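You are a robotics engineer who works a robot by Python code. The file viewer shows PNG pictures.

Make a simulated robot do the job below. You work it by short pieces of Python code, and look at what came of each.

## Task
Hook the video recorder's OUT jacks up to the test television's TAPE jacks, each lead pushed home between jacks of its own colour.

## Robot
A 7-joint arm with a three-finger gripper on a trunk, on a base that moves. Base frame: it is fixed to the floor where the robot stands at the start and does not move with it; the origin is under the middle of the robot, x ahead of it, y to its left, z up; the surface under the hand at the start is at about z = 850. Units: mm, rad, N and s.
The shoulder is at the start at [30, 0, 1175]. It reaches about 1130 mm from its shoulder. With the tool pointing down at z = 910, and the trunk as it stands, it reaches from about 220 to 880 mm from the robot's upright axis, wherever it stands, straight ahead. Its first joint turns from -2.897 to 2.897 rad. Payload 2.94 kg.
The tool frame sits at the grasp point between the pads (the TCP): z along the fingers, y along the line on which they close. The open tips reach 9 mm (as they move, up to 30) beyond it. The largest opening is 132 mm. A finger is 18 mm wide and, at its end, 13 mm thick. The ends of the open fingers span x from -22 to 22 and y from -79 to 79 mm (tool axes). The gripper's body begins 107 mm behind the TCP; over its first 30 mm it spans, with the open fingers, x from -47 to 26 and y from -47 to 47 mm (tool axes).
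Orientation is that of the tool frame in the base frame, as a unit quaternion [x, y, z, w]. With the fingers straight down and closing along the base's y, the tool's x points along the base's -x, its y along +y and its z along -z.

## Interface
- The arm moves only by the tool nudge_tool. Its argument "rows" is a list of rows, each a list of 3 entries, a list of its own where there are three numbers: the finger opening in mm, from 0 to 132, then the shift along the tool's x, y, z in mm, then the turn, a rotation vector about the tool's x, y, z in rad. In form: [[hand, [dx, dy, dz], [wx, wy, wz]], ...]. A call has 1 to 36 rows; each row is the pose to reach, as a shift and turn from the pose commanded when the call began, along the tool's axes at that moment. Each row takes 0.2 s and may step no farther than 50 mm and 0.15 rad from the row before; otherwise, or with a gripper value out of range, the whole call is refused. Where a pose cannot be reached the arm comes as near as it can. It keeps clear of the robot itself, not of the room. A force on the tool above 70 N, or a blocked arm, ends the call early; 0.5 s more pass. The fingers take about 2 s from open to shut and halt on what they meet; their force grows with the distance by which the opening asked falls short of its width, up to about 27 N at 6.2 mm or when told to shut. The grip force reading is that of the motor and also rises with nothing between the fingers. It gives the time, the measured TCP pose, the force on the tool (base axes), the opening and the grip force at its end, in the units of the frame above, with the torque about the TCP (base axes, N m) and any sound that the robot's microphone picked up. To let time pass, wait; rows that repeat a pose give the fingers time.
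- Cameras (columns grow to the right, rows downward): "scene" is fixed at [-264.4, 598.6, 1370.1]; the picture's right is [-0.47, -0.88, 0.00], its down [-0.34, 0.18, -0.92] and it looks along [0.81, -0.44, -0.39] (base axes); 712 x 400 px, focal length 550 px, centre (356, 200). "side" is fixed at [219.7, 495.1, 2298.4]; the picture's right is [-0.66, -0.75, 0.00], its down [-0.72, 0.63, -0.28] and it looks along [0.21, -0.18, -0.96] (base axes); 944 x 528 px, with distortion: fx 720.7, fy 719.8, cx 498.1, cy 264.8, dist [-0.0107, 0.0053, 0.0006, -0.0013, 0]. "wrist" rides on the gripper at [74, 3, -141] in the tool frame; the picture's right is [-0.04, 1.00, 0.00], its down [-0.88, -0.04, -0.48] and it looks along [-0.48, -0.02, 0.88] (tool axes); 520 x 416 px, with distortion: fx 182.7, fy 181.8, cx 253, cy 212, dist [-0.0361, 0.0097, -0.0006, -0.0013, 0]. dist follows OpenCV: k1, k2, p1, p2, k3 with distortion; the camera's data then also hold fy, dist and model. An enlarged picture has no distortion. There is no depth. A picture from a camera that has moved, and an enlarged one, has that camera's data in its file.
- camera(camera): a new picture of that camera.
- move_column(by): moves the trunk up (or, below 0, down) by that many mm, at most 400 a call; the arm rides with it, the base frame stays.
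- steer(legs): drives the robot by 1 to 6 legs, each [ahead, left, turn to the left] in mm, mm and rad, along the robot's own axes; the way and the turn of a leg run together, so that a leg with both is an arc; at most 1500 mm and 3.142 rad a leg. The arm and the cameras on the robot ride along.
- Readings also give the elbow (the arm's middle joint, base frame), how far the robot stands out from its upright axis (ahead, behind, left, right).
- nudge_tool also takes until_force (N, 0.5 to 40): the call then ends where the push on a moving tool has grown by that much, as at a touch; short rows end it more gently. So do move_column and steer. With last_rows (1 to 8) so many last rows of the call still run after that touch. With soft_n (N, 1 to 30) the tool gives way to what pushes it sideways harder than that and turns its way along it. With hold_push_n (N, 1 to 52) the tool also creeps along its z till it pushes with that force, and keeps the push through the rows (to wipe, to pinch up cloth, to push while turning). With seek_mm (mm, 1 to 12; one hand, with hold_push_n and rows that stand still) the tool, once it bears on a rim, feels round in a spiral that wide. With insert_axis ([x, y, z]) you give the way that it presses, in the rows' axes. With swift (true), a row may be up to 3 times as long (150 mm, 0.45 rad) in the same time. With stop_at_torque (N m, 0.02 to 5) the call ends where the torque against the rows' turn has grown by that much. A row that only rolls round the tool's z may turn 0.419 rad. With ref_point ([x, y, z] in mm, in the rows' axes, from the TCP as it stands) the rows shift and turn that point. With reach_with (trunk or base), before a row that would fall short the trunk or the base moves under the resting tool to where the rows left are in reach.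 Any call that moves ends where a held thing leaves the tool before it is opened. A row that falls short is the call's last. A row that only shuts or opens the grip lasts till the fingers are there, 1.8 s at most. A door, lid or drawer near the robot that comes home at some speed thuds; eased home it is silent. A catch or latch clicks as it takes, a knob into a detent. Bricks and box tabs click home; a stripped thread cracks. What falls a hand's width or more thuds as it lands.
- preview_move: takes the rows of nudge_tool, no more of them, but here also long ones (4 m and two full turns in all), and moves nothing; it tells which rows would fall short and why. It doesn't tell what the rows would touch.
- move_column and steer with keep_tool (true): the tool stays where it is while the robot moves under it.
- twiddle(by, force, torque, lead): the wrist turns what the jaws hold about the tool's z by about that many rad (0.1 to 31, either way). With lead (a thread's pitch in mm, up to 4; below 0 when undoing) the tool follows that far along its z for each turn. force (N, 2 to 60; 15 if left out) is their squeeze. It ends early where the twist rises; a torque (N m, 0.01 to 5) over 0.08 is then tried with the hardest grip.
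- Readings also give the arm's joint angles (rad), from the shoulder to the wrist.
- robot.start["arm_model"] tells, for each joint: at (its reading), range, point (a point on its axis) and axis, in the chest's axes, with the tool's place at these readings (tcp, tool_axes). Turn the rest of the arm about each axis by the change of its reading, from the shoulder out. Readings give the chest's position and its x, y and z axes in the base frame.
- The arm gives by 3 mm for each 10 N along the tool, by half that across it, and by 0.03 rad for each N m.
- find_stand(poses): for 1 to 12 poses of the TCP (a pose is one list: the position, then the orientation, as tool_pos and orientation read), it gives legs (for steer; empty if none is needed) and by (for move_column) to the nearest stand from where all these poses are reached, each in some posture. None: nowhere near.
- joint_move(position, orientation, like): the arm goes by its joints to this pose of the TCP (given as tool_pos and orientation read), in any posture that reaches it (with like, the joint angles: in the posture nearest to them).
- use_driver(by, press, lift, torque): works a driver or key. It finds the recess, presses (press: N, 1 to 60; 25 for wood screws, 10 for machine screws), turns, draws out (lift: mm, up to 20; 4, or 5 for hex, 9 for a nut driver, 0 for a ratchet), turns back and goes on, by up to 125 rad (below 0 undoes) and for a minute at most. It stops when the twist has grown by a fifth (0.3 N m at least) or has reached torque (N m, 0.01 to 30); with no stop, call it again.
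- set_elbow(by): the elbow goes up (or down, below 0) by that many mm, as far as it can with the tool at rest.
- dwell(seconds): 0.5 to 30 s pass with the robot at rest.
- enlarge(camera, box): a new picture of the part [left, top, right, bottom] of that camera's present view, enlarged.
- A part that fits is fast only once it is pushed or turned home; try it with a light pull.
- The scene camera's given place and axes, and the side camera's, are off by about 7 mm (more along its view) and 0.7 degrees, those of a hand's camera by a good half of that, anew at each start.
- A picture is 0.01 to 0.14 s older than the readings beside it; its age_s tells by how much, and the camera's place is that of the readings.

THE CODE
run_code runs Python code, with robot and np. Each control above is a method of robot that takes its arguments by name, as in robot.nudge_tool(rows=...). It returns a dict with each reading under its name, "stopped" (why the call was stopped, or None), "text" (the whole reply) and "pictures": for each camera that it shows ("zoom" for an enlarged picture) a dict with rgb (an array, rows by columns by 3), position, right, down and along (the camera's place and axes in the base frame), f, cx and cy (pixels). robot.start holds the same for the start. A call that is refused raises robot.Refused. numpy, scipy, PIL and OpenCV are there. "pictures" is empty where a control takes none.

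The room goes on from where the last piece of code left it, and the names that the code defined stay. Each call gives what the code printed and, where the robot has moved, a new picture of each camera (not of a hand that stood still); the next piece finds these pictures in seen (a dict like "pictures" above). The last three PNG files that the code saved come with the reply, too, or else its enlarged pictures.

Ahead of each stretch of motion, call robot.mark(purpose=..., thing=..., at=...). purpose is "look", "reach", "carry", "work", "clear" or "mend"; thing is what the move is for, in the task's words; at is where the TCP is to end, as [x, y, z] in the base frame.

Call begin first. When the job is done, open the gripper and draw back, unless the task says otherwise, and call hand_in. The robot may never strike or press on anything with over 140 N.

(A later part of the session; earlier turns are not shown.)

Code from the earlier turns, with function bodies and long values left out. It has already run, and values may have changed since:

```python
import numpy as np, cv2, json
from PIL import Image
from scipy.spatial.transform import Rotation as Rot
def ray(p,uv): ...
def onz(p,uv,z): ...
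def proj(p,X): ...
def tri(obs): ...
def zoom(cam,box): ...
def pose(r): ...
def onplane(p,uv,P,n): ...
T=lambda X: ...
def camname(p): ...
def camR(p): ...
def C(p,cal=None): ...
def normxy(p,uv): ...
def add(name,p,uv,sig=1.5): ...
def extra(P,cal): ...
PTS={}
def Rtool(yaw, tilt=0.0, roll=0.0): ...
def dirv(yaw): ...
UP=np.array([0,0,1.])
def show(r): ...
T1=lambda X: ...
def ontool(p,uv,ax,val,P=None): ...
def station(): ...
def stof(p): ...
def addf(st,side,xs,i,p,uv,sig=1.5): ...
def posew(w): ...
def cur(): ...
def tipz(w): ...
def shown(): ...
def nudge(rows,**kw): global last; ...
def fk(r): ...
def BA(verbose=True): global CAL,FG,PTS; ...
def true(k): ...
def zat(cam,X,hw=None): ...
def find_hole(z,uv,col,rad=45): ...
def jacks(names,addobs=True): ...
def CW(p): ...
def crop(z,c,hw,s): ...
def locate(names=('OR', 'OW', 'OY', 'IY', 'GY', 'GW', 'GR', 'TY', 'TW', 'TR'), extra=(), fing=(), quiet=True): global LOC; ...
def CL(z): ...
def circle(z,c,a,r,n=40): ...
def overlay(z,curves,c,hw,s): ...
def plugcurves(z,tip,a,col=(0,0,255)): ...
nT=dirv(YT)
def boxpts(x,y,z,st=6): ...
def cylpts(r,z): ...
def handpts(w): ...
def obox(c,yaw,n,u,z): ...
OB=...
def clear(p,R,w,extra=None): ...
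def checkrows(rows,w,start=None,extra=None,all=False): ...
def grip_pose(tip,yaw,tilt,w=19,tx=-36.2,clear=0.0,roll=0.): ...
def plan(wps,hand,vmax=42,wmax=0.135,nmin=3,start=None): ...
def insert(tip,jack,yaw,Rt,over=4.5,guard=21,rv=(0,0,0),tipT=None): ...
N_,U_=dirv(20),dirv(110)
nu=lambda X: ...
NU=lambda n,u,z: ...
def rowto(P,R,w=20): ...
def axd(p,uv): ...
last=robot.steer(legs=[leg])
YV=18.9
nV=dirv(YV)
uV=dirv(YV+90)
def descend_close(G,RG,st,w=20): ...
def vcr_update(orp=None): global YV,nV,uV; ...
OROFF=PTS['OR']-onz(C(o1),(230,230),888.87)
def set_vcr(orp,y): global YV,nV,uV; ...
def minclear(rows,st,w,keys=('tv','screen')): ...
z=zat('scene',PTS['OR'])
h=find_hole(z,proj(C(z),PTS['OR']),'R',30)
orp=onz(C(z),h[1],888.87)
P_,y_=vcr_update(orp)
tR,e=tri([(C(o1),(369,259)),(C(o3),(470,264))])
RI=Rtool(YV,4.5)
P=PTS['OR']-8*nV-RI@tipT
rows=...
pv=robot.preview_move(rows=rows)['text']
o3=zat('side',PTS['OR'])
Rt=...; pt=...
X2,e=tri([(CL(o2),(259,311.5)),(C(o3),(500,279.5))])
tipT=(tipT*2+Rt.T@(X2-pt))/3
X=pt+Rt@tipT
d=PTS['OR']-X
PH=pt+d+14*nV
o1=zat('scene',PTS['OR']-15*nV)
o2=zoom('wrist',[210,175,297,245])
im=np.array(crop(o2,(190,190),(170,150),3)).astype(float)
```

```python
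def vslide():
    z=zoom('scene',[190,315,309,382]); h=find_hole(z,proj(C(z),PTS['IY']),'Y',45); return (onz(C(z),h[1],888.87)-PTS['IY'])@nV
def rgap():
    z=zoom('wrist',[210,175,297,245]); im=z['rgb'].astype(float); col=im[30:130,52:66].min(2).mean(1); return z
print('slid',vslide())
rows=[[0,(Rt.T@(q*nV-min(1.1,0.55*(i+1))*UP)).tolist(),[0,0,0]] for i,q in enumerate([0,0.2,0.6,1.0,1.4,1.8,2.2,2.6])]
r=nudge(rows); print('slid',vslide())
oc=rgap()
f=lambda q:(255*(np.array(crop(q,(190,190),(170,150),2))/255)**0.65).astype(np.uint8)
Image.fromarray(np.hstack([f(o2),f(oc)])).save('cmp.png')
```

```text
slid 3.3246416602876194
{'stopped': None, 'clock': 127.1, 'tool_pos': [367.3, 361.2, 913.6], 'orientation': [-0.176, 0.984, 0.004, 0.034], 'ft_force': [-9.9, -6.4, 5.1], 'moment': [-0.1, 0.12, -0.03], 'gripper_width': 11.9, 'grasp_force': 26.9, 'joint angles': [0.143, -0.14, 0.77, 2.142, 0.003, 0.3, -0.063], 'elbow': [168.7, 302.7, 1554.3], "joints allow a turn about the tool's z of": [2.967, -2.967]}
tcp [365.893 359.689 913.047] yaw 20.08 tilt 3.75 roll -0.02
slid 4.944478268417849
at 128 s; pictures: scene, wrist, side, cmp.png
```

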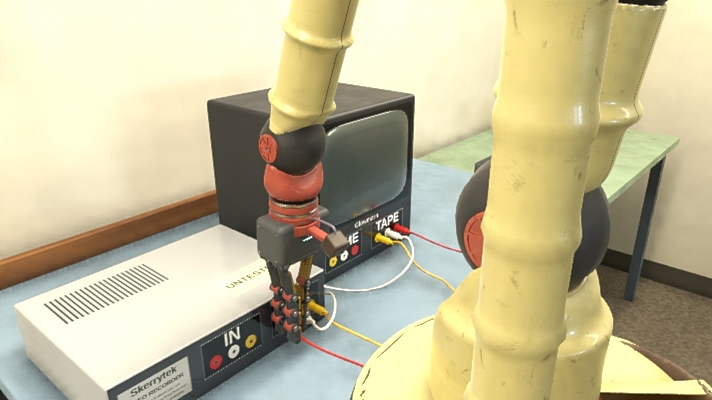

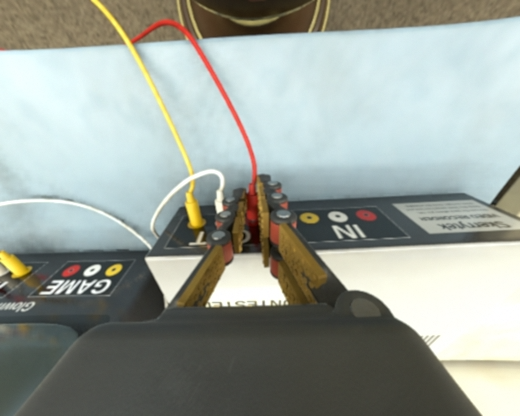

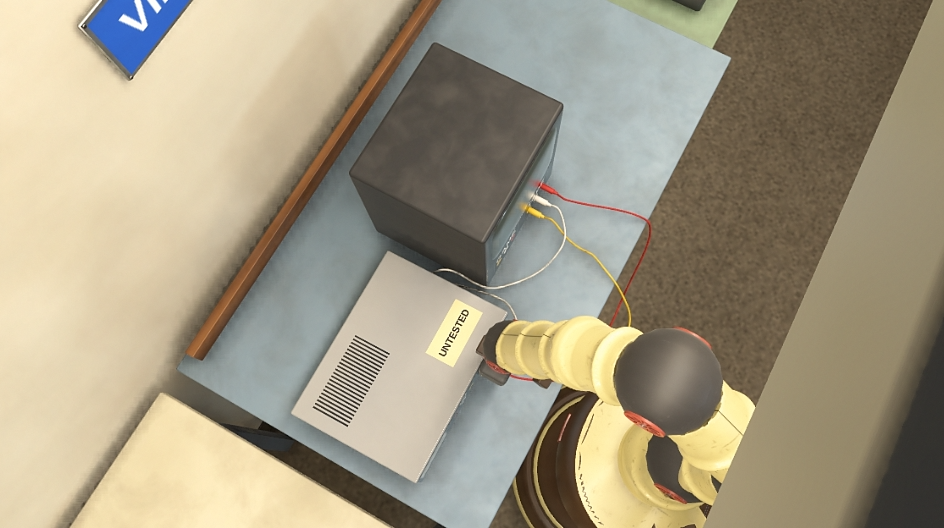

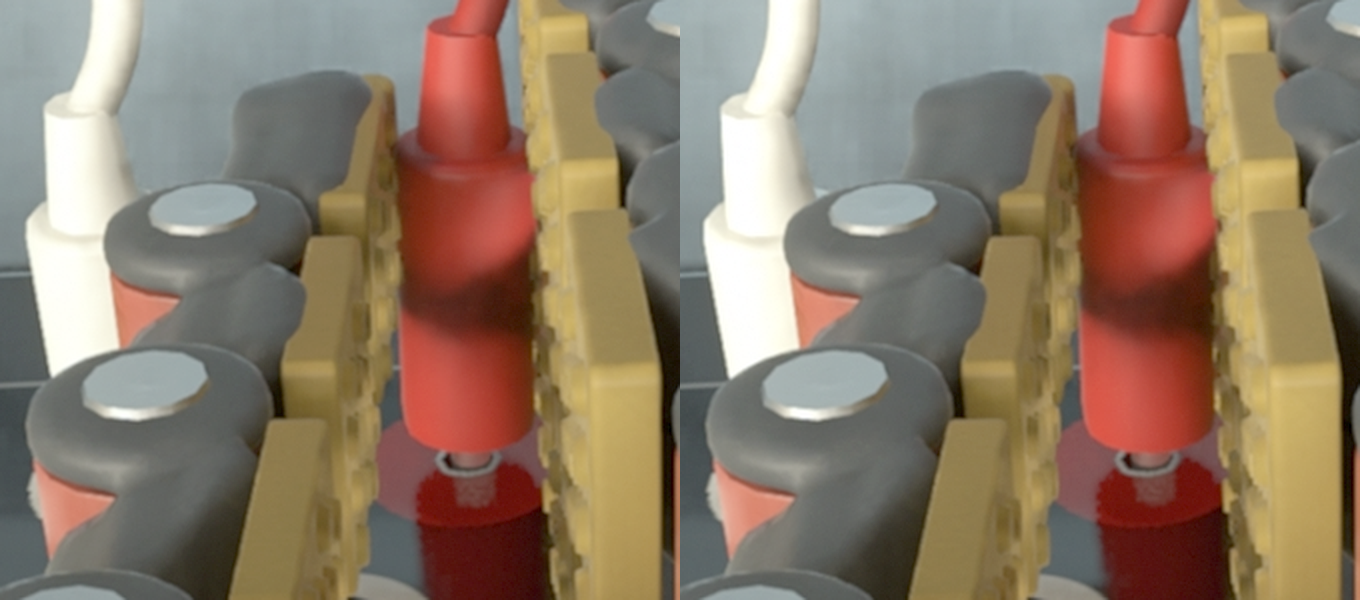

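```python
def vcr_fit():
    P={}
    z=zoom('scene',[185,318,304,385])
    for nme in ('IY','IW','IR'):
        h=find_hole(z,proj(C(z),PTS[nme]),nme[1],45); P[nme]=onz(C(z),h[1],888.87)
    return P
if 'VOFF' not in globals():
    d0=P_['IR']-P_['IY']; VOFF=YV-(np.degrees(np.arctan2(d0[1],d0[0]))-90); IOFF=PTS['IY']-P_['IY']; print(VOFF,IOFF)
def vcr_refresh():
    P=vcr_fit(); d=P['IR']-P['IY']; y=np.degrees(np.arctan2(d[1],d[0]))-90+VOFF
    set_vcr(P['IY']+IOFF-60*dirv(y+90)-OROFF,y); print('vcr yaw',y,'IY moved',PTS['IY']-np.array([357.8,423.27,888.88]))
vcr_refresh()
pt2,Rt2=locate(names=('IY','IW','IR','GY','GW','GR'))
d=pt2+Rt2@tipT-PTS['OR'];print('tip if rigid: depth',d@nV,'side',d@uV,'up',d[2])
o1=zat('scene',PTS['OR']-15*nV)
a=Rt2@np.array([-np.cos(np.radians(3.93)),0,np.sin(np.radians(3.93))]);print(np.degrees(np.arctan2(a[1],a[0])),np.degrees(a[2]))
Image.fromarray(o1['rgb']).save('a.png')
cv=plugcurves(CL(oc),pt2+Rt2@tipT,a)+plugcurves(CL(oc),PTS['OW']+14*nV,nV)+[((0,255,0),circle(CL(oc),PTS['OR'],nV,10))]
Image.fromarray((255*(overlay(oc,cv,(190,190),(170,150),3)/255)**.65).astype(np.uint8)).save('cmp.png')
```

```text
-0.015975163479581056 [-0.04   0.125 -0.012]
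vcr yaw 20.882581313417717 IY moved [13.551  0.964 -0.022]
locate ['IY', 'IW', 'IR', 'GY', 'GW', 'GR'] corr [-0.047 -0.526  1.242] [-0.145 -0.048  0.075] sd [0.124 0.299 0.242] res [ 0.4 -0.4 -0.  -0.2 -0.4 -0.2  0.1  0.3 -0.1  0.4  0.   0.4]
tip if rigid: depth 10.848390878153594 side 0.2500360159004509 up -2.03676197204004
20.163367064290984 -0.1813270272130274
at 132 s; pictures: a.png, cmp.png
```

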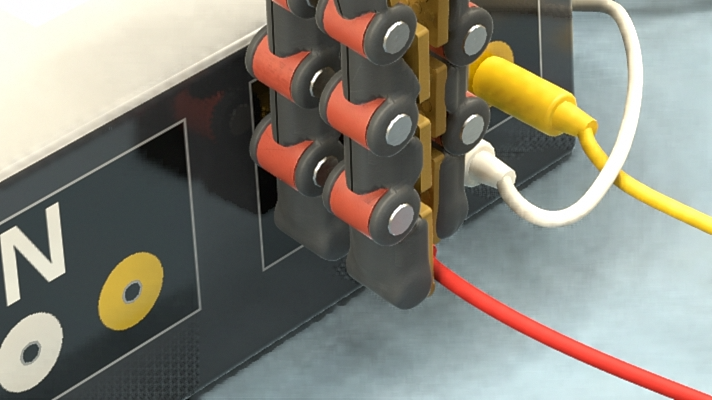

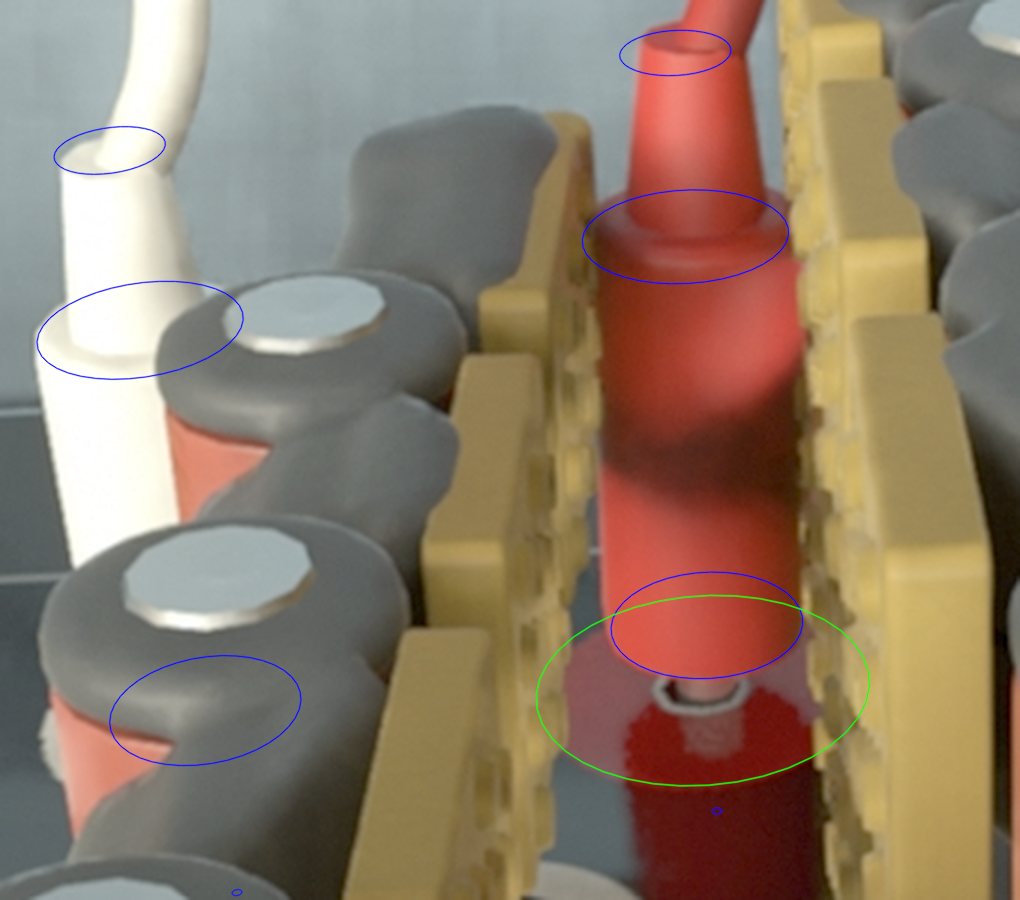

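```python
robot.mark(purpose='mend',thing='square the cocked red plug in the recorder OUT jack',at=(pt2+UP*2).tolist())
rv=(Rt2.T@UP*np.radians(0.7)).tolist()
d=(Rt2.T@(-4.4*nV+2.6*UP-1.0*uV)).tolist()
r=nudge([[0,(np.array(d)*0.6).tolist(),rv],[0,d,rv],[0,d,rv],[17,d,rv]])
vcr_refresh()
pt2,Rt2=locate(names=('IY','IW','IR','GY','GW','GR'))
print('jack in tool',Rt2.T@(PTS['OR']-pt2))
o1=zat('scene',PTS['OR']-15*nV); oc=rgap()
Image.fromarray(o1['rgb']).save('a.png')
cv=plugcurves(CL(oc),PTS['OR']+10*nV,nV)+plugcurves(CL(oc),PTS['OW']+14*nV,nV)+[((0,255,0),circle(CL(oc),PTS['OR'],nV,10))]
Image.fromarray((255*(overlay(oc,cv,(190,190),(170,150),3)/255)**.65).astype(np.uint8)).save('cmp.png')
```

```text
{'stopped': None, 'clock': 133.8, 'tool_pos': [369.0, 361.6, 915.3], 'orientation': [-0.179, 0.983, 0.003, 0.039], 'ft_force': [0.1, 0.7, 0.4], 'mean force': [-1.84, -0.71, -1.86], 'moment': [0.02, -0.02, 0.01], 'gripper_width': 16.3, 'grasp_force': 0.0, 'joint angles': [0.143, -0.152, 0.77, 2.152, -0.002, 0.291, -0.07], 'elbow': [162.6, 298.5, 1555.5], "joints allow a turn about the tool's z of": [2.967, -2.793]}
tcp [368.544 360.41  916.925] yaw 20.68 tilt 4.34 roll -0.41
vcr yaw 20.889227565316816 IY moved [13.557  0.967 -0.022]
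locate ['IY', 'IW', 'IR', 'GY', 'GW', 'GR'] corr [-0.567 -0.769 -0.697] [-0.019 -0.01   0.05 ] sd [0.11  0.193 0.179] res [-0.3 -0.4  0.  -0.   0.1 -0.1 -0.   0.3 -0.1  0.1  0.2  0.1]
jack in tool [-24.046  -0.564  29.279]
at 134 s; pictures: scene, wrist, side, a.png, cmp.png
```

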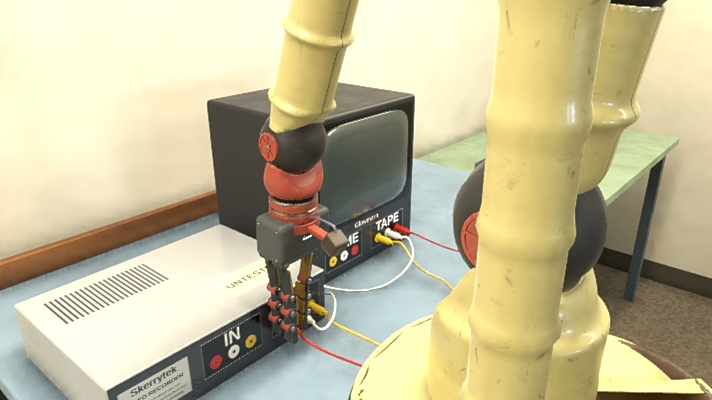

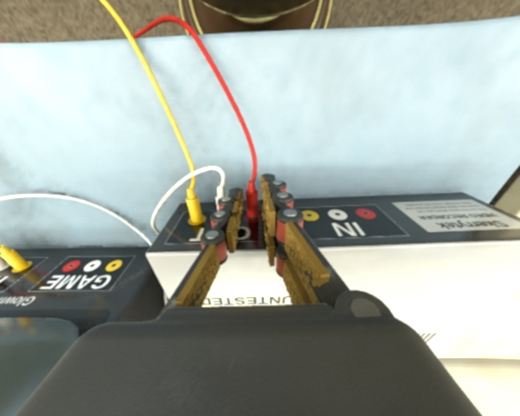

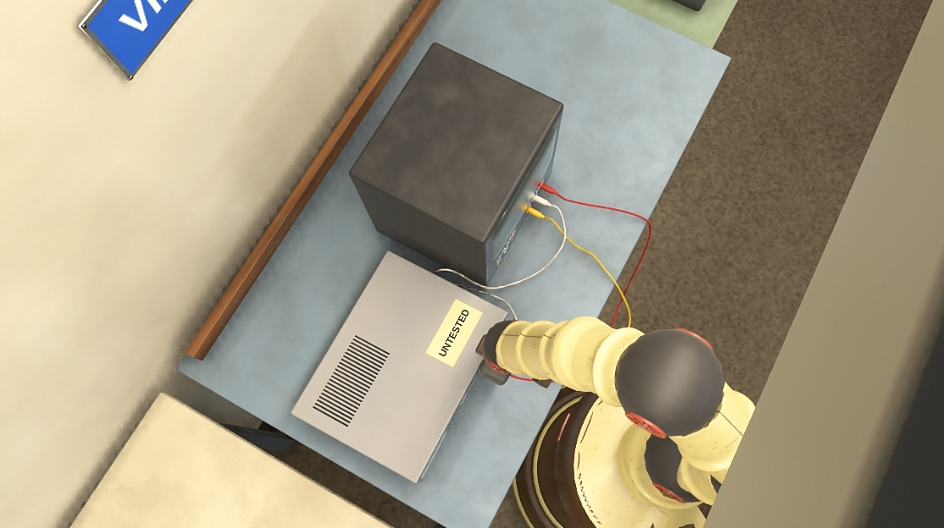

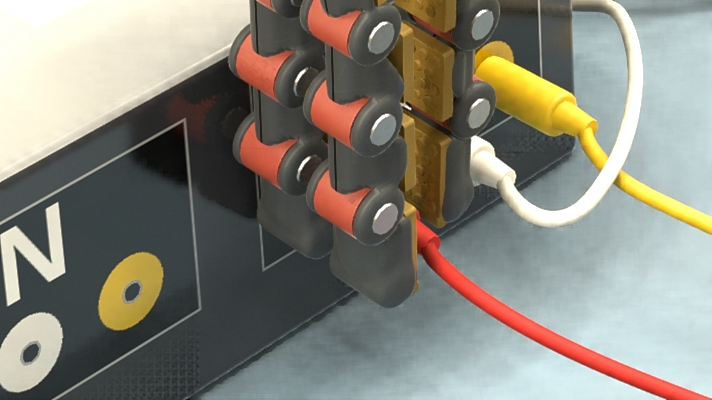

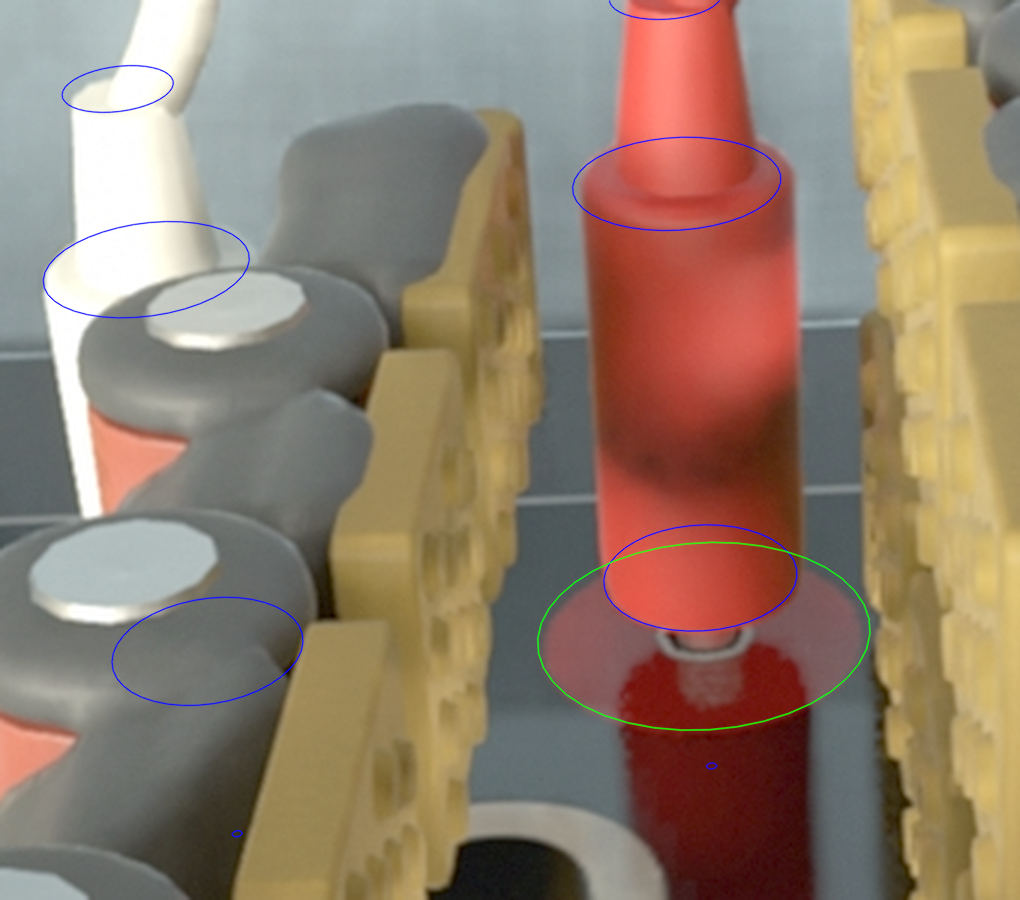

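```python
RG=Rtool(YV,3.6); G0=PTS['OR']-RG@np.array([-25.9,-0.1,27.5])
d=(Rt2.T@(G0-pt2)).tolist(); rv=Rot.from_matrix(Rt2.T@RG).as_rotvec().tolist(); print(d,rv)
r=nudge([[17,d,rv],[17,d,rv]])
pt2,Rt2=locate(names=('IY','IW','IR','GY','GW','GR'))
print('jack in tool',Rt2.T@(PTS['OR']-pt2)); oc=rgap()
Image.fromarray(f(oc)).save('cmp.png')
```

```text
[1.4963371938878143, -0.7474593783068544, 1.4468379371278968] [-0.0077334731195028835, 0.012934434770008923, -0.00271755126488193]
{'stopped': None, 'clock': 134.4, 'tool_pos': [368.0, 360.0, 915.0], 'orientation': [-0.184, 0.982, 0.009, 0.032], 'ft_force': [0.3, -0.2, -1.2], 'moment': [0.01, 0.01, 0.02], 'gripper_width': 16.3, 'grasp_force': 0.1, 'joint angles': [0.157, -0.147, 0.77, 2.149, 0.044, 0.3, -0.134], 'elbow': [170.7, 297.2, 1552.9], "joints allow a turn about the tool's z of": [3.142, -2.793]}
tcp [365.218 358.445 914.43 ] yaw 21.09 tilt 3.75 roll 0.44
locate ['IY', 'IW', 'IR', 'GY', 'GW', 'GR'] corr [ 0.859 -0.602  0.794] [-0.109 -0.045  0.043] sd [0.123 0.264 0.222] res [ 0.4 -0.4 -0.  -0.1 -0.6 -0.1  0.3  0.4 -0.2  0.2 -0.1  0.3]
jack in tool [-26.818  -0.14   28.183]
at 134 s; pictures: scene, wrist, side, cmp.png
```

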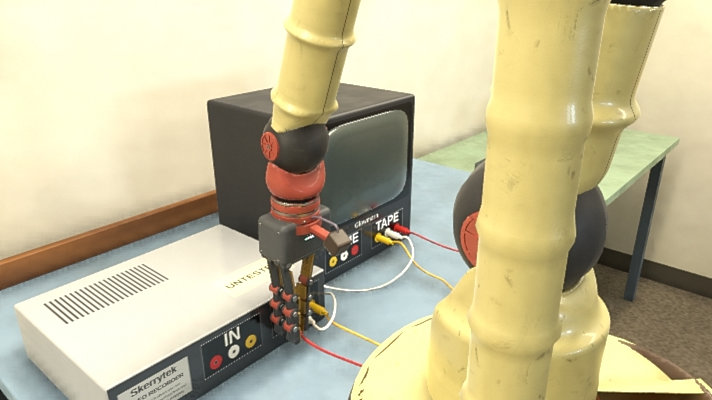

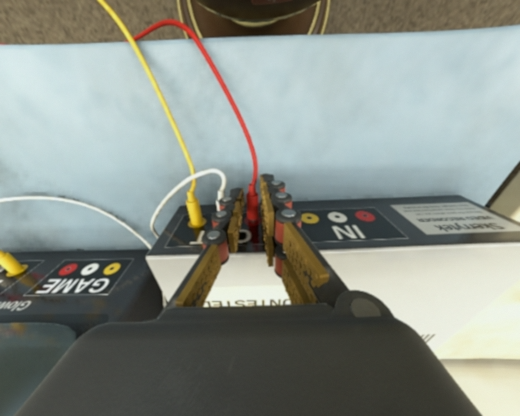

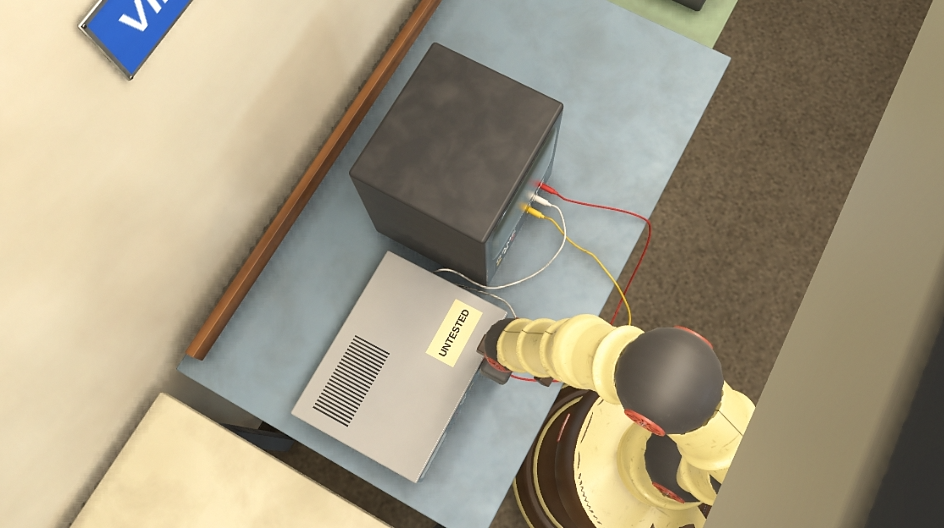

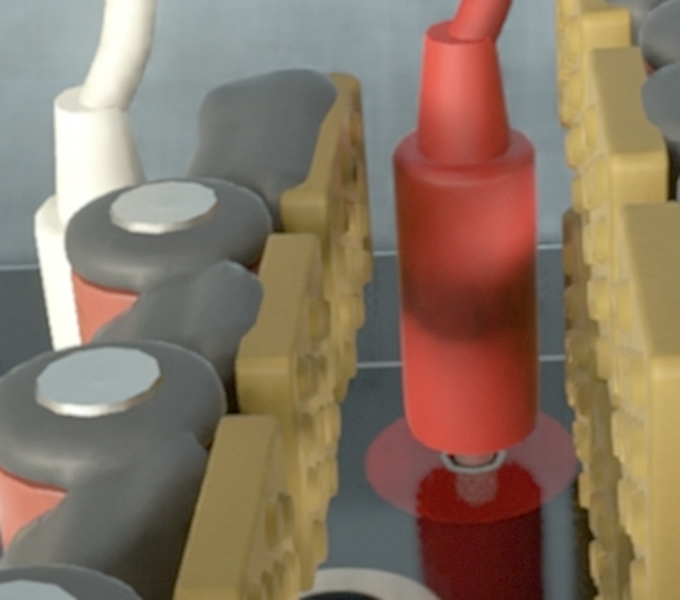

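```python
robot.mark(purpose='work',thing='push the red plug home in the recorder OUT jack',at=(pt2+4.8*nV).tolist())
def rep():
    F=np.array(last.get('mean force',last['ft_force']));M=np.array(last['moment'])
    print('F n,u,z',F@nV,F@uV,F[2],'M',M@nV,M@uV,M[2],'slid',vslide(),last.get('heard'))
mv=lambda n_,u_=0,z_=0:(Rt2.T@(n_*nV+u_*uV+z_*UP)).tolist()
Z3=[0,0,0]
r=nudge([[17,mv(0.8),Z3],[0,mv(0.8),Z3],[0,mv(0.8),Z3]]+[[0,mv(q),Z3] for q in (2,3.2,4.2,5,5,5,5)]); rep()
od=rgap(); Image.fromarray(np.hstack([f(oc),f(od)])).save('cmp.png')
```

```text
{'stopped': None, 'clock': 137.0, 'tool_pos': [368.5, 359.9, 914.5], 'orientation': [-0.184, 0.982, 0.008, 0.029], 'ft_force': [-9.4, -3.7, 4.6], 'mean force': [-9.03, -3.24, 4.12], 'moment': [0.01, 0.08, 0.01], 'gripper_width': 11.9, 'grasp_force': 27.0, 'joint angles': [0.155, -0.133, 0.766, 2.136, 0.038, 0.314, -0.129], 'elbow': [172.6, 297.8, 1551.4], "joints allow a turn about the tool's z of": [3.142, -2.793]}
tcp [366.068 360.31  914.74 ] yaw 21.15 tilt 3.27 roll 0.40
F n,u,z -9.591733924263044 0.19271825585935398 4.12 M 0.03786770322281315 0.07117609888599505 0.01 slid -0.011579019139791424 None
at 137 s; pictures: scene, wrist, side, cmp.png
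```

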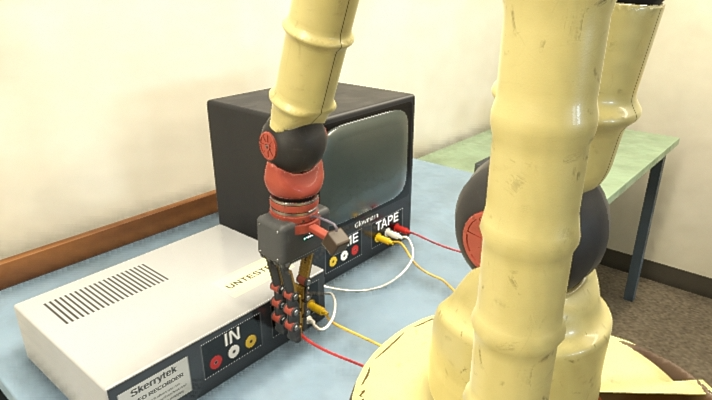

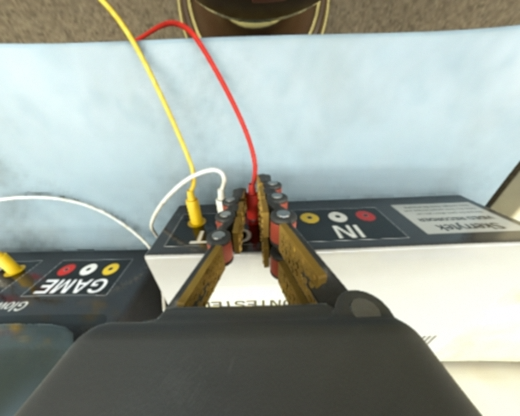

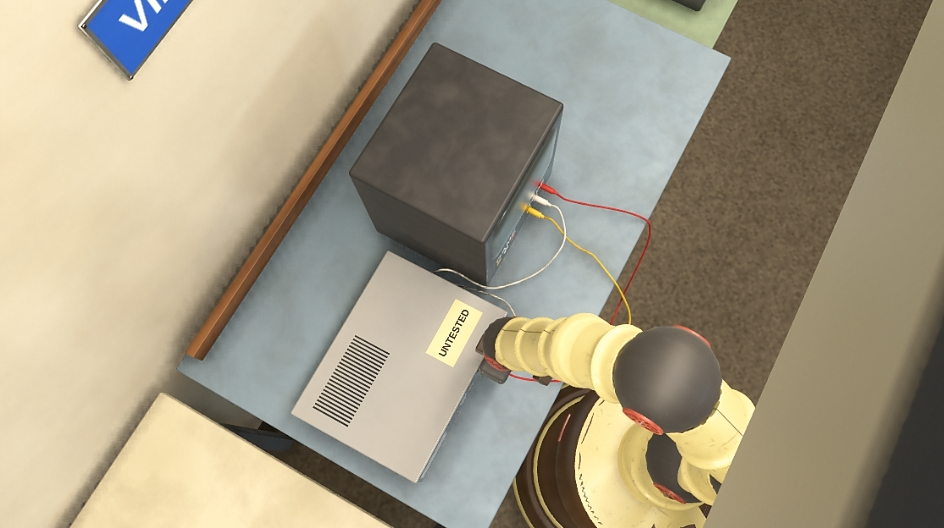

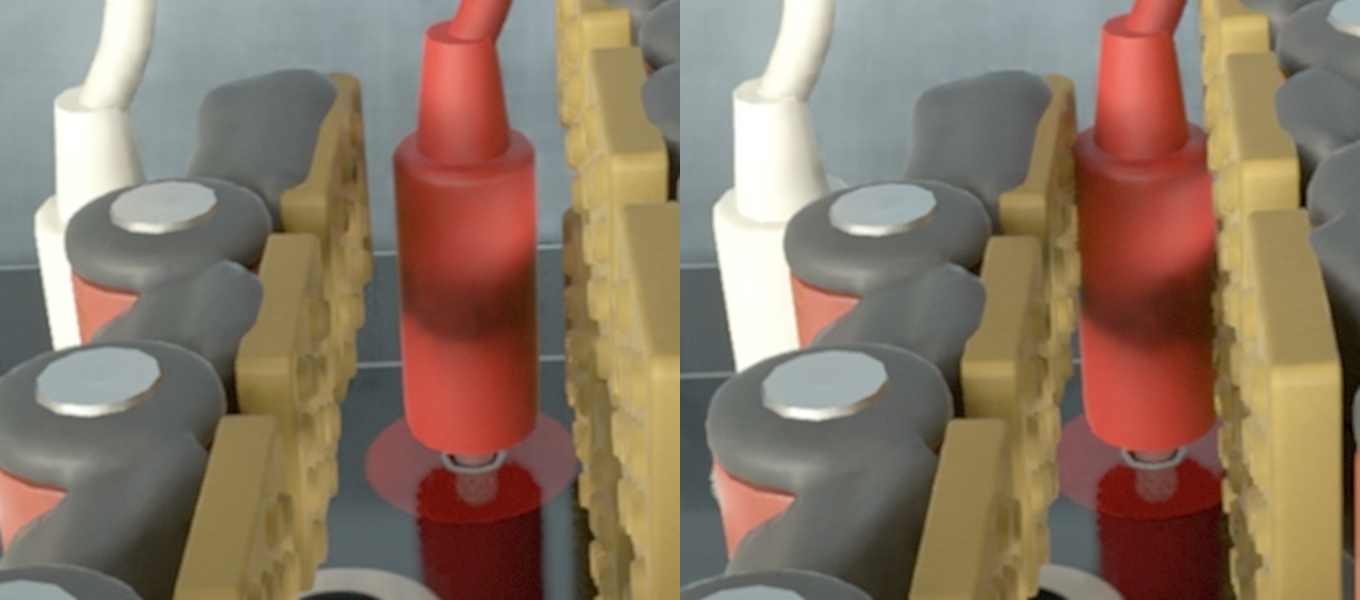

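```python
for i in range(4):
    r=nudge([[0,mv(0.8,0.15,-0.05),Z3]]); rep()
    if r.get('heard') or vslide()>0.5: break
oe=rgap(); Image.fromarray(np.hstack([f(od),f(oe)])).save('cmp.png')
```

```text
{'stopped': None, 'clock': 137.3, 'tool_pos': [368.5, 359.9, 914.5], 'orientation': [-0.184, 0.982, 0.008, 0.029], 'ft_force': [-9.8, -3.8, 4.5], 'moment': [-0.03, 0.05, 0.02], 'gripper_width': 11.9, 'grasp_force': 27.3, 'joint angles': [0.155, -0.133, 0.766, 2.136, 0.038, 0.314, -0.129], 'elbow': [172.6, 297.8, 1551.4], "joints allow a turn about the tool's z of": [3.142, -2.793]}
tcp [366.153 360.407 914.731] yaw 21.15 tilt 3.27 roll 0.40
F n,u,z -10.510797917618955 -0.05592079199252266 4.5 M -0.010200028437688772 0.05741044695759075 0.02 slid -0.014051571163063721 None
{'stopped': None, 'clock': 137.8, 'tool_pos': [368.6, 360.0, 914.4], 'orientation': [-0.184, 0.983, 0.008, 0.028], 'ft_force': [-11.9, -3.5, 4.0], 'moment': [-0.07, 0.14, 0.02], 'gripper_width': 11.9, 'grasp_force': 27.2, 'joint angles': [0.154, -0.131, 0.766, 2.135, 0.037, 0.318, -0.124], 'elbow': [174.8, 298.1, 1552.2], "joints allow a turn about the tool's z of": [3.142, -2.793]}
tcp [366.826 359.132 914.414] yaw 21.13 tilt 3.04 roll 0.33
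F n,u,z -12.365799425286141 0.9731415999704052 4.0 M -0.015480278209604206 0.15575737859425234 0.02 slid -0.015837138322171467 None
{'stopped': None, 'clock': 138.3, 'tool_pos': [368.8, 360.1, 914.2], 'orientation': [-0.183, 0.983, 0.007, 0.026], 'ft_force': [-11.4, -6.8, 4.3], 'moment': [-0.07, 0.11, -0.06], 'gripper_width': 11.9, 'grasp_force': 27.5, 'joint angles': [0.155, -0.129, 0.766, 2.133, 0.037, 0.318, -0.124], 'elbow': [174.3, 297.4, 1553.6], "joints allow a turn about the tool's z of": [3.142, -2.793]}
tcp [367.025 359.227 914.236] yaw 21.09 tilt 2.99 roll 0.33
F n,u,z -13.07531941236783 -2.2882356226046836 4.3 M -0.02617714868175083 0.12772923270298586 -0.06 slid -0.011579019139791424 None
{'stopped': None, 'clock': 138.6, 'tool_pos': [371.4, 360.8, 912.5], 'orientation': [-0.183, 0.983, 0.008, 0.028], 'ft_force': [-8.7, -4.8, 4.5], 'moment': [-0.02, 0.07, -0.05], 'gripper_width': 11.9, 'grasp_force': 26.9, 'joint angles': [0.154, -0.127, 0.764, 2.129, 0.035, 0.318, -0.12], 'elbow': [174.3, 297.4, 1553.6], "joints allow a turn about the tool's z of": [3.142, -2.793]}
tcp [369.132 360.522 913.692] yaw 21.07 tilt 3.10 roll 0.38
F n,u,z -9.839661584010736 -1.382410905680115 4.5 M 0.0062739338408311345 0.07253025406105286 -0.05 slid -0.011579019139791424 None
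at 139 s; pictures: scene, wrist, side, cmp.png
```

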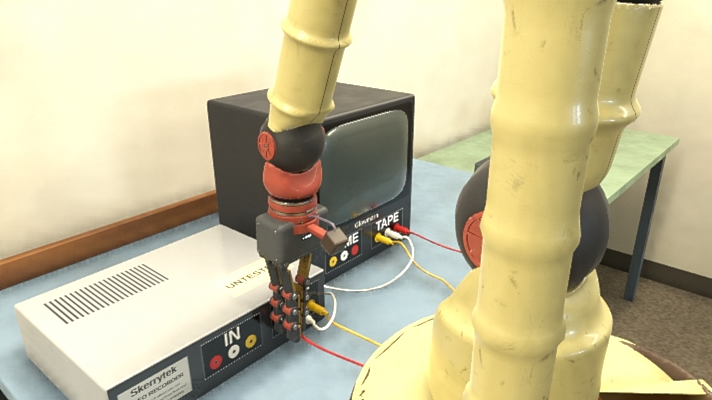

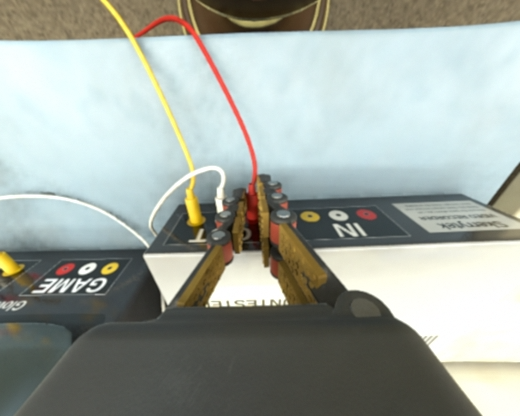

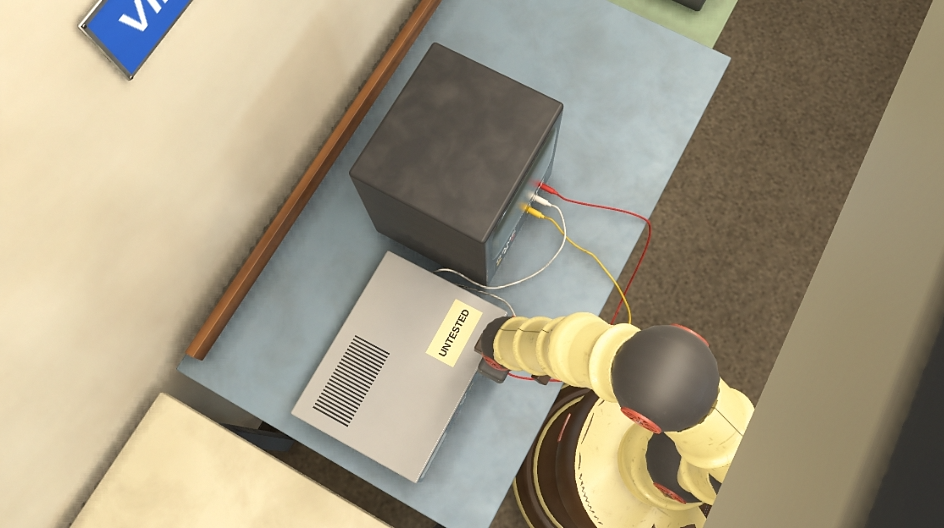

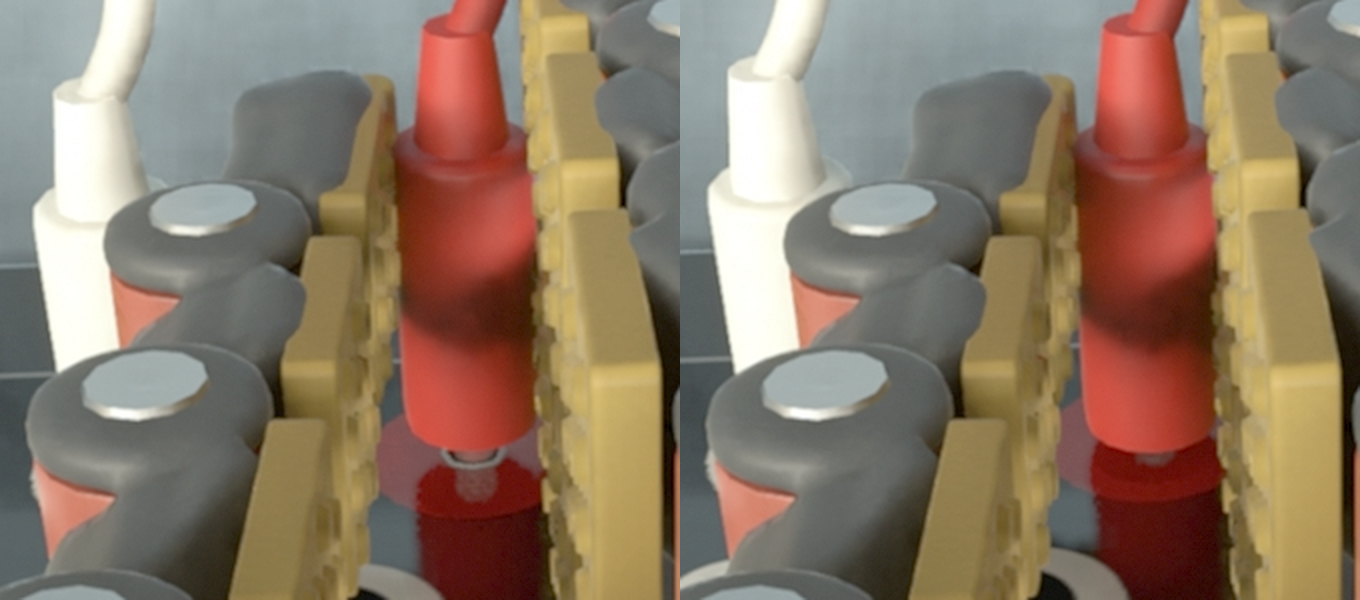

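```python
r=nudge([[0,mv(q,0,0.08*q),Z3] for q in (0.7,1.4,2.0,2.5,3.0,3.0)]); rep()
of=rgap(); Image.fromarray(np.hstack([f(oe),f(of)])).save('cmp.png')
```

```text
{'stopped': None, 'clock': 139.9, 'tool_pos': [371.6, 361.0, 912.0], 'orientation': [-0.184, 0.983, 0.007, 0.024], 'ft_force': [-10.9, -6.5, 3.4], 'moment': [-0.09, 0.15, -0.06], 'gripper_width': 11.9, 'grasp_force': 26.9, 'joint angles': [0.152, -0.12, 0.763, 2.121, 0.031, 0.326, -0.115], 'elbow': [175.6, 304.4, 1550.0], "joints allow a turn about the tool's z of": [3.142, -2.793], 'heard': 'snap'}
tcp [371.575 360.441 914.716] yaw 21.05 tilt 2.90 roll 0.31
F n,u,z -12.50121494279192 -2.186235338227796 3.4 M -0.03060008531306631 0.17223134087277223 -0.06 slid -0.02369749400270744 snap
at 140 s; pictures: scene, wrist, side, cmp.png
```

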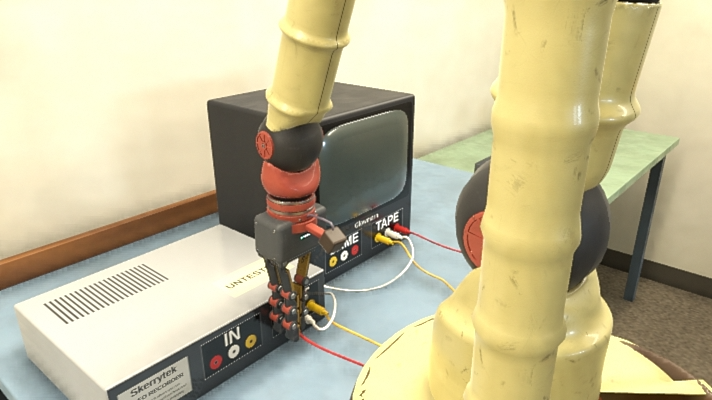

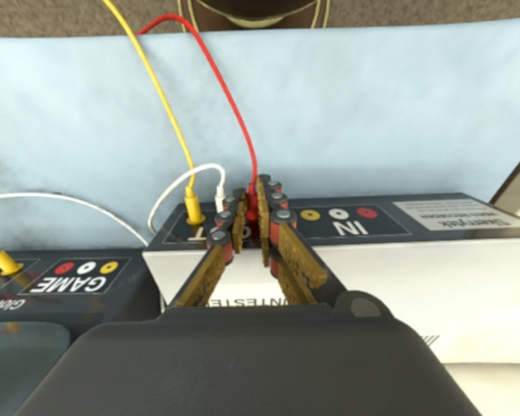

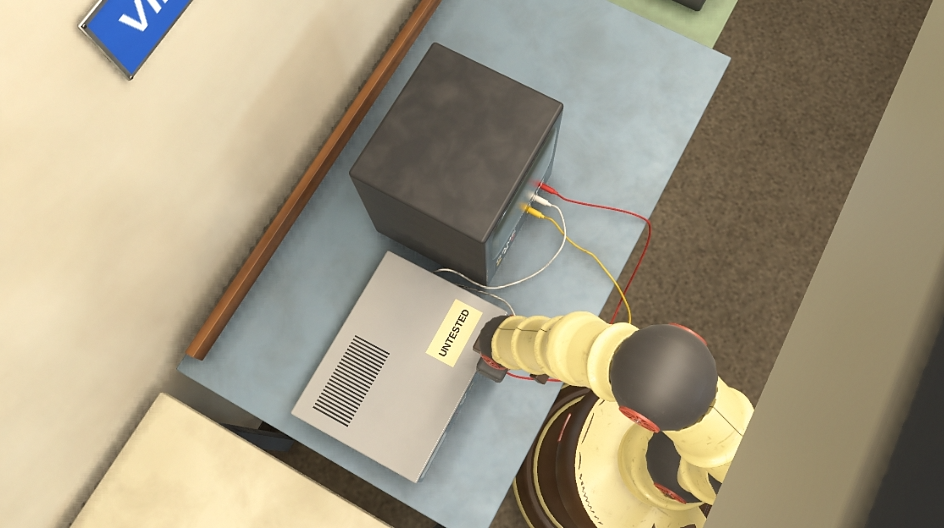

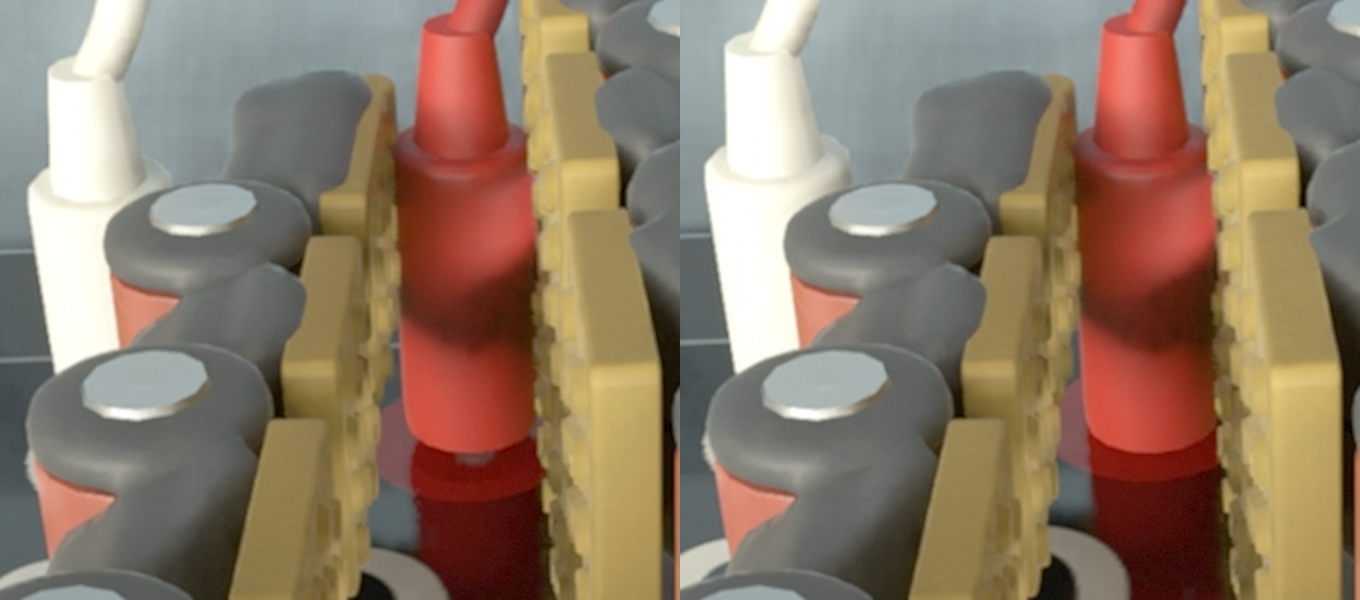

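```python
p,R=cur()
robot.mark(purpose='work',thing='light pull on the red plug',at=(p-nV).tolist())
r=nudge([[0,mv(-q,-0.5,0.0),Z3] for q in (3,5.6,7,7,7)]); rep()
og=rgap(); Image.fromarray(np.hstack([f(of),f(og)])).save('cmp.png')
```

```text
{'stopped': None, 'clock': 141.0, 'tool_pos': [371.3, 360.8, 911.6], 'orientation': [-0.184, 0.982, 0.008, 0.032], 'ft_force': [3.2, 0.5, -0.3], 'mean force': [1.82, 0.46, -0.11], 'moment': [0.0, 0.08, 0.0], 'gripper_width': 11.9, 'grasp_force': 26.2, 'joint angles': [0.155, -0.136, 0.768, 2.136, 0.04, 0.307, -0.129], 'elbow': [167.7, 299.2, 1554.6], "joints allow a turn about the tool's z of": [3.142, -2.793]}
tcp [371.719 360.065 913.428] yaw 21.25 tilt 3.47 roll 0.33
F n,u,z 1.8643928646430812 -0.21917857164414253 -0.11 M 0.028524987925724325 0.07474172237671059 0.0 slid -0.02369749400270744 None
at 141 s; pictures: scene, wrist, side, cmp.png
```

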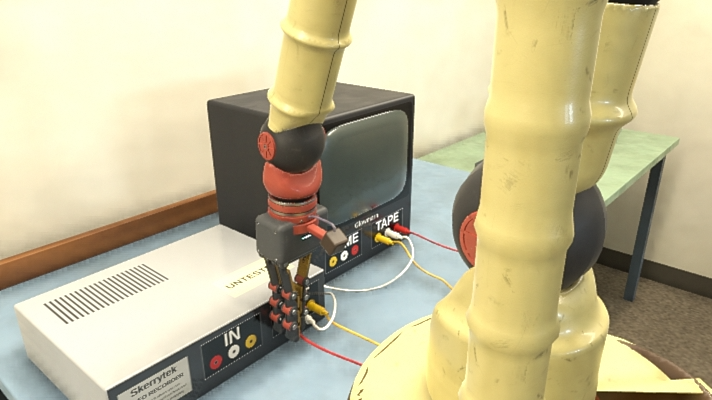

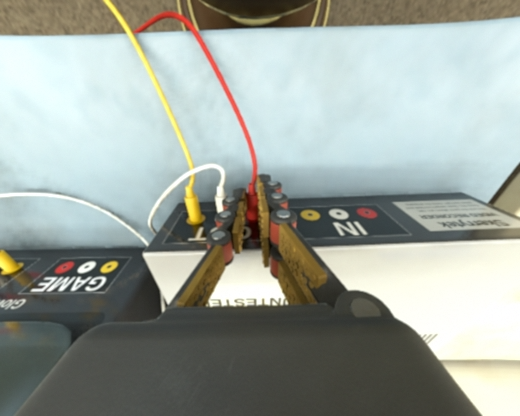

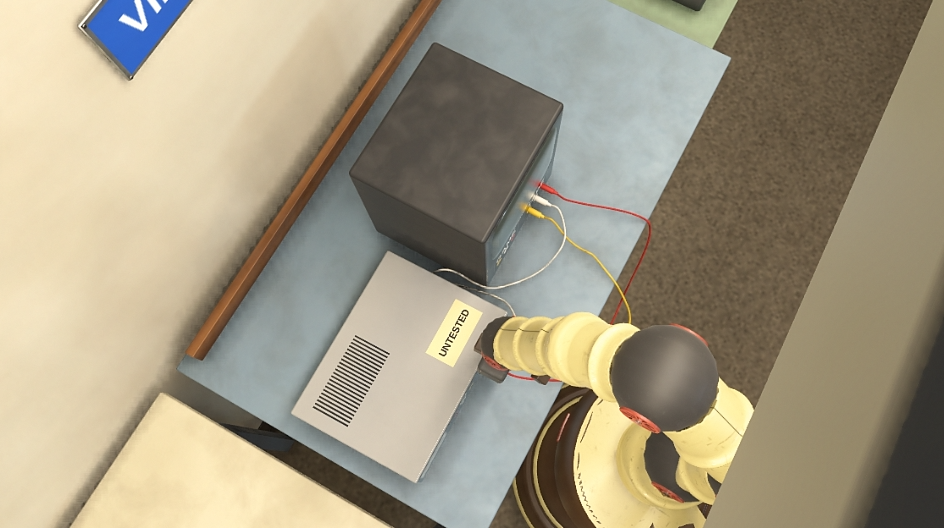

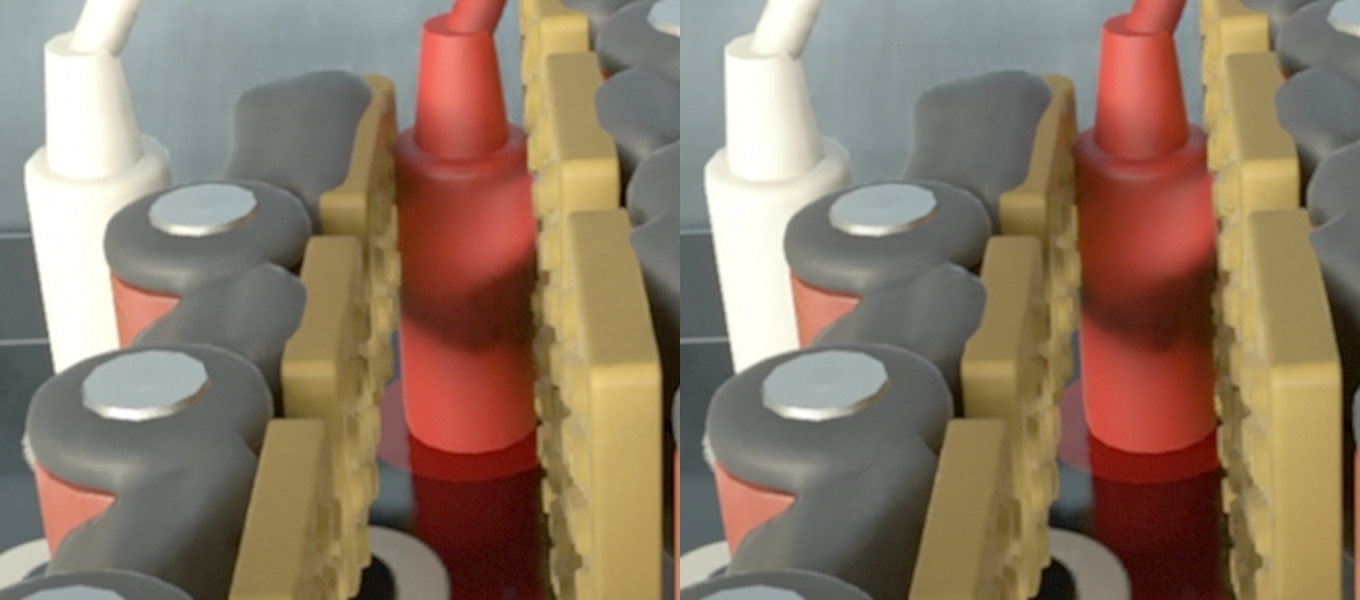

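```python
p,R=cur(); E=p+UP*185-nV*35
robot.mark(purpose='clear',thing='red plug in the recorder OUT jack',at=E.tolist())
rows=plan([(p+UP*26-nV*7,R,2),(p+UP*80-nV*18,R),(E,R)],lambda s:17 if s<0.45 else 100,vmax=35,start=(p,R))
nudge([[17,Z3,Z3]]+rows)
vcr_refresh()
e1=zat('scene',PTS['OW']-15*nV); e2=zat('scene',PTS['TW']-15*nT); e3=zat('side',PTS['TW']-15*nT)
pt,Rt=locate(names=('IY','IW','IR','GY','GW','GR'))
cv1=sum([plugcurves(C(e1),PTS[k]+14*nV,nV)[1:] for k in ('OR','OW','OY')],[])
cv2=sum([plugcurves(C(e2),PTS[k]+14*nT,nT)[1:] for k in ('TR','TW','TY')],[])
cv3=sum([plugcurves(C(e3),PTS[k]+14*nT,nT)[1:] for k in ('TR','TW','TY')],[])
Image.fromarray(overlay(e1,cv1,(356,180),(240,170),2)).save('a.png');Image.fromarray(overlay(e2,cv2,(356,180),(240,170),2)).save('b.png');Image.fromarray(overlay(e3,cv3,(480,262),(170,150),3)).save('cmp.png')
```

```text
{'stopped': None, 'clock': 143.9, 'tool_pos': [338.6, 349.8, 1097.9], 'orientation': [-0.184, 0.982, 0.007, 0.032], 'ft_force': [-0.4, 0.2, -0.3], 'moment': [0.0, 0.01, 0.04], 'gripper_width': 100.1, 'grasp_force': 0.0, 'joint angles': [0.162, -0.452, 0.459, 2.255, 0.014, 0.813, -0.108], 'elbow': [-12.3, 246.4, 1598.6], "joints allow a turn about the tool's z of": [2.967, -2.793]}
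tcp [ 338.14   347.394 1099.95 ] yaw 21.16 tilt 3.62 roll 0.17
vcr yaw 20.88982888028052 IY moved [13.584  0.966 -0.022]
locate ['IY', 'IW', 'GY', 'GW', 'GR'] corr [-0.896  0.202 -0.213] [-0.007  0.003  0.035] sd [0.325 0.322 0.41 ] res [-0.1 -0.3  0.  -0.4  0.1  0.1  0.1  0.3  0.   0.2]
Traceback (most recent call last):
  File "code86", line 11, in <module>
    cv3=sum([plugcurves(C(e3),PTS[k]+14*nT,nT)[1:] for k in ('TR','TW','TY')],[])
             ~~~~~~~~~~^^^^^^^^^^^^^^^^^^^^^^^
  File "code27", line 8, in plugcurves
    return [(col,circle(z,tip-a*s_,a,r_)) for s_,r_ in [(0,.3),(14,5.75),(40,5.75),(51,3)]]
                 ~~~~~~^^^^^^^^^^^^^^^^^
  File "code26", line 37, in circle
    return proj(z,c+r*(np.outer(np.cos(t),e1)+np.outer(np.sin(t),e2)))
  File "code2", line 21, in proj
    uv,_=cv2.projectPoints(c,np.zeros(3),np.zeros(3),K,np.array(p.get('dist',np.zeros(5)),float))
         ^^^^^^^^^^^^^^^^^
AttributeError: 'list' object has no attribute 'projectPoints'
at 144 s; pictures: scene, wrist, side, 580_zoom.png, 581_zoom.png, 582_zoom.png
```

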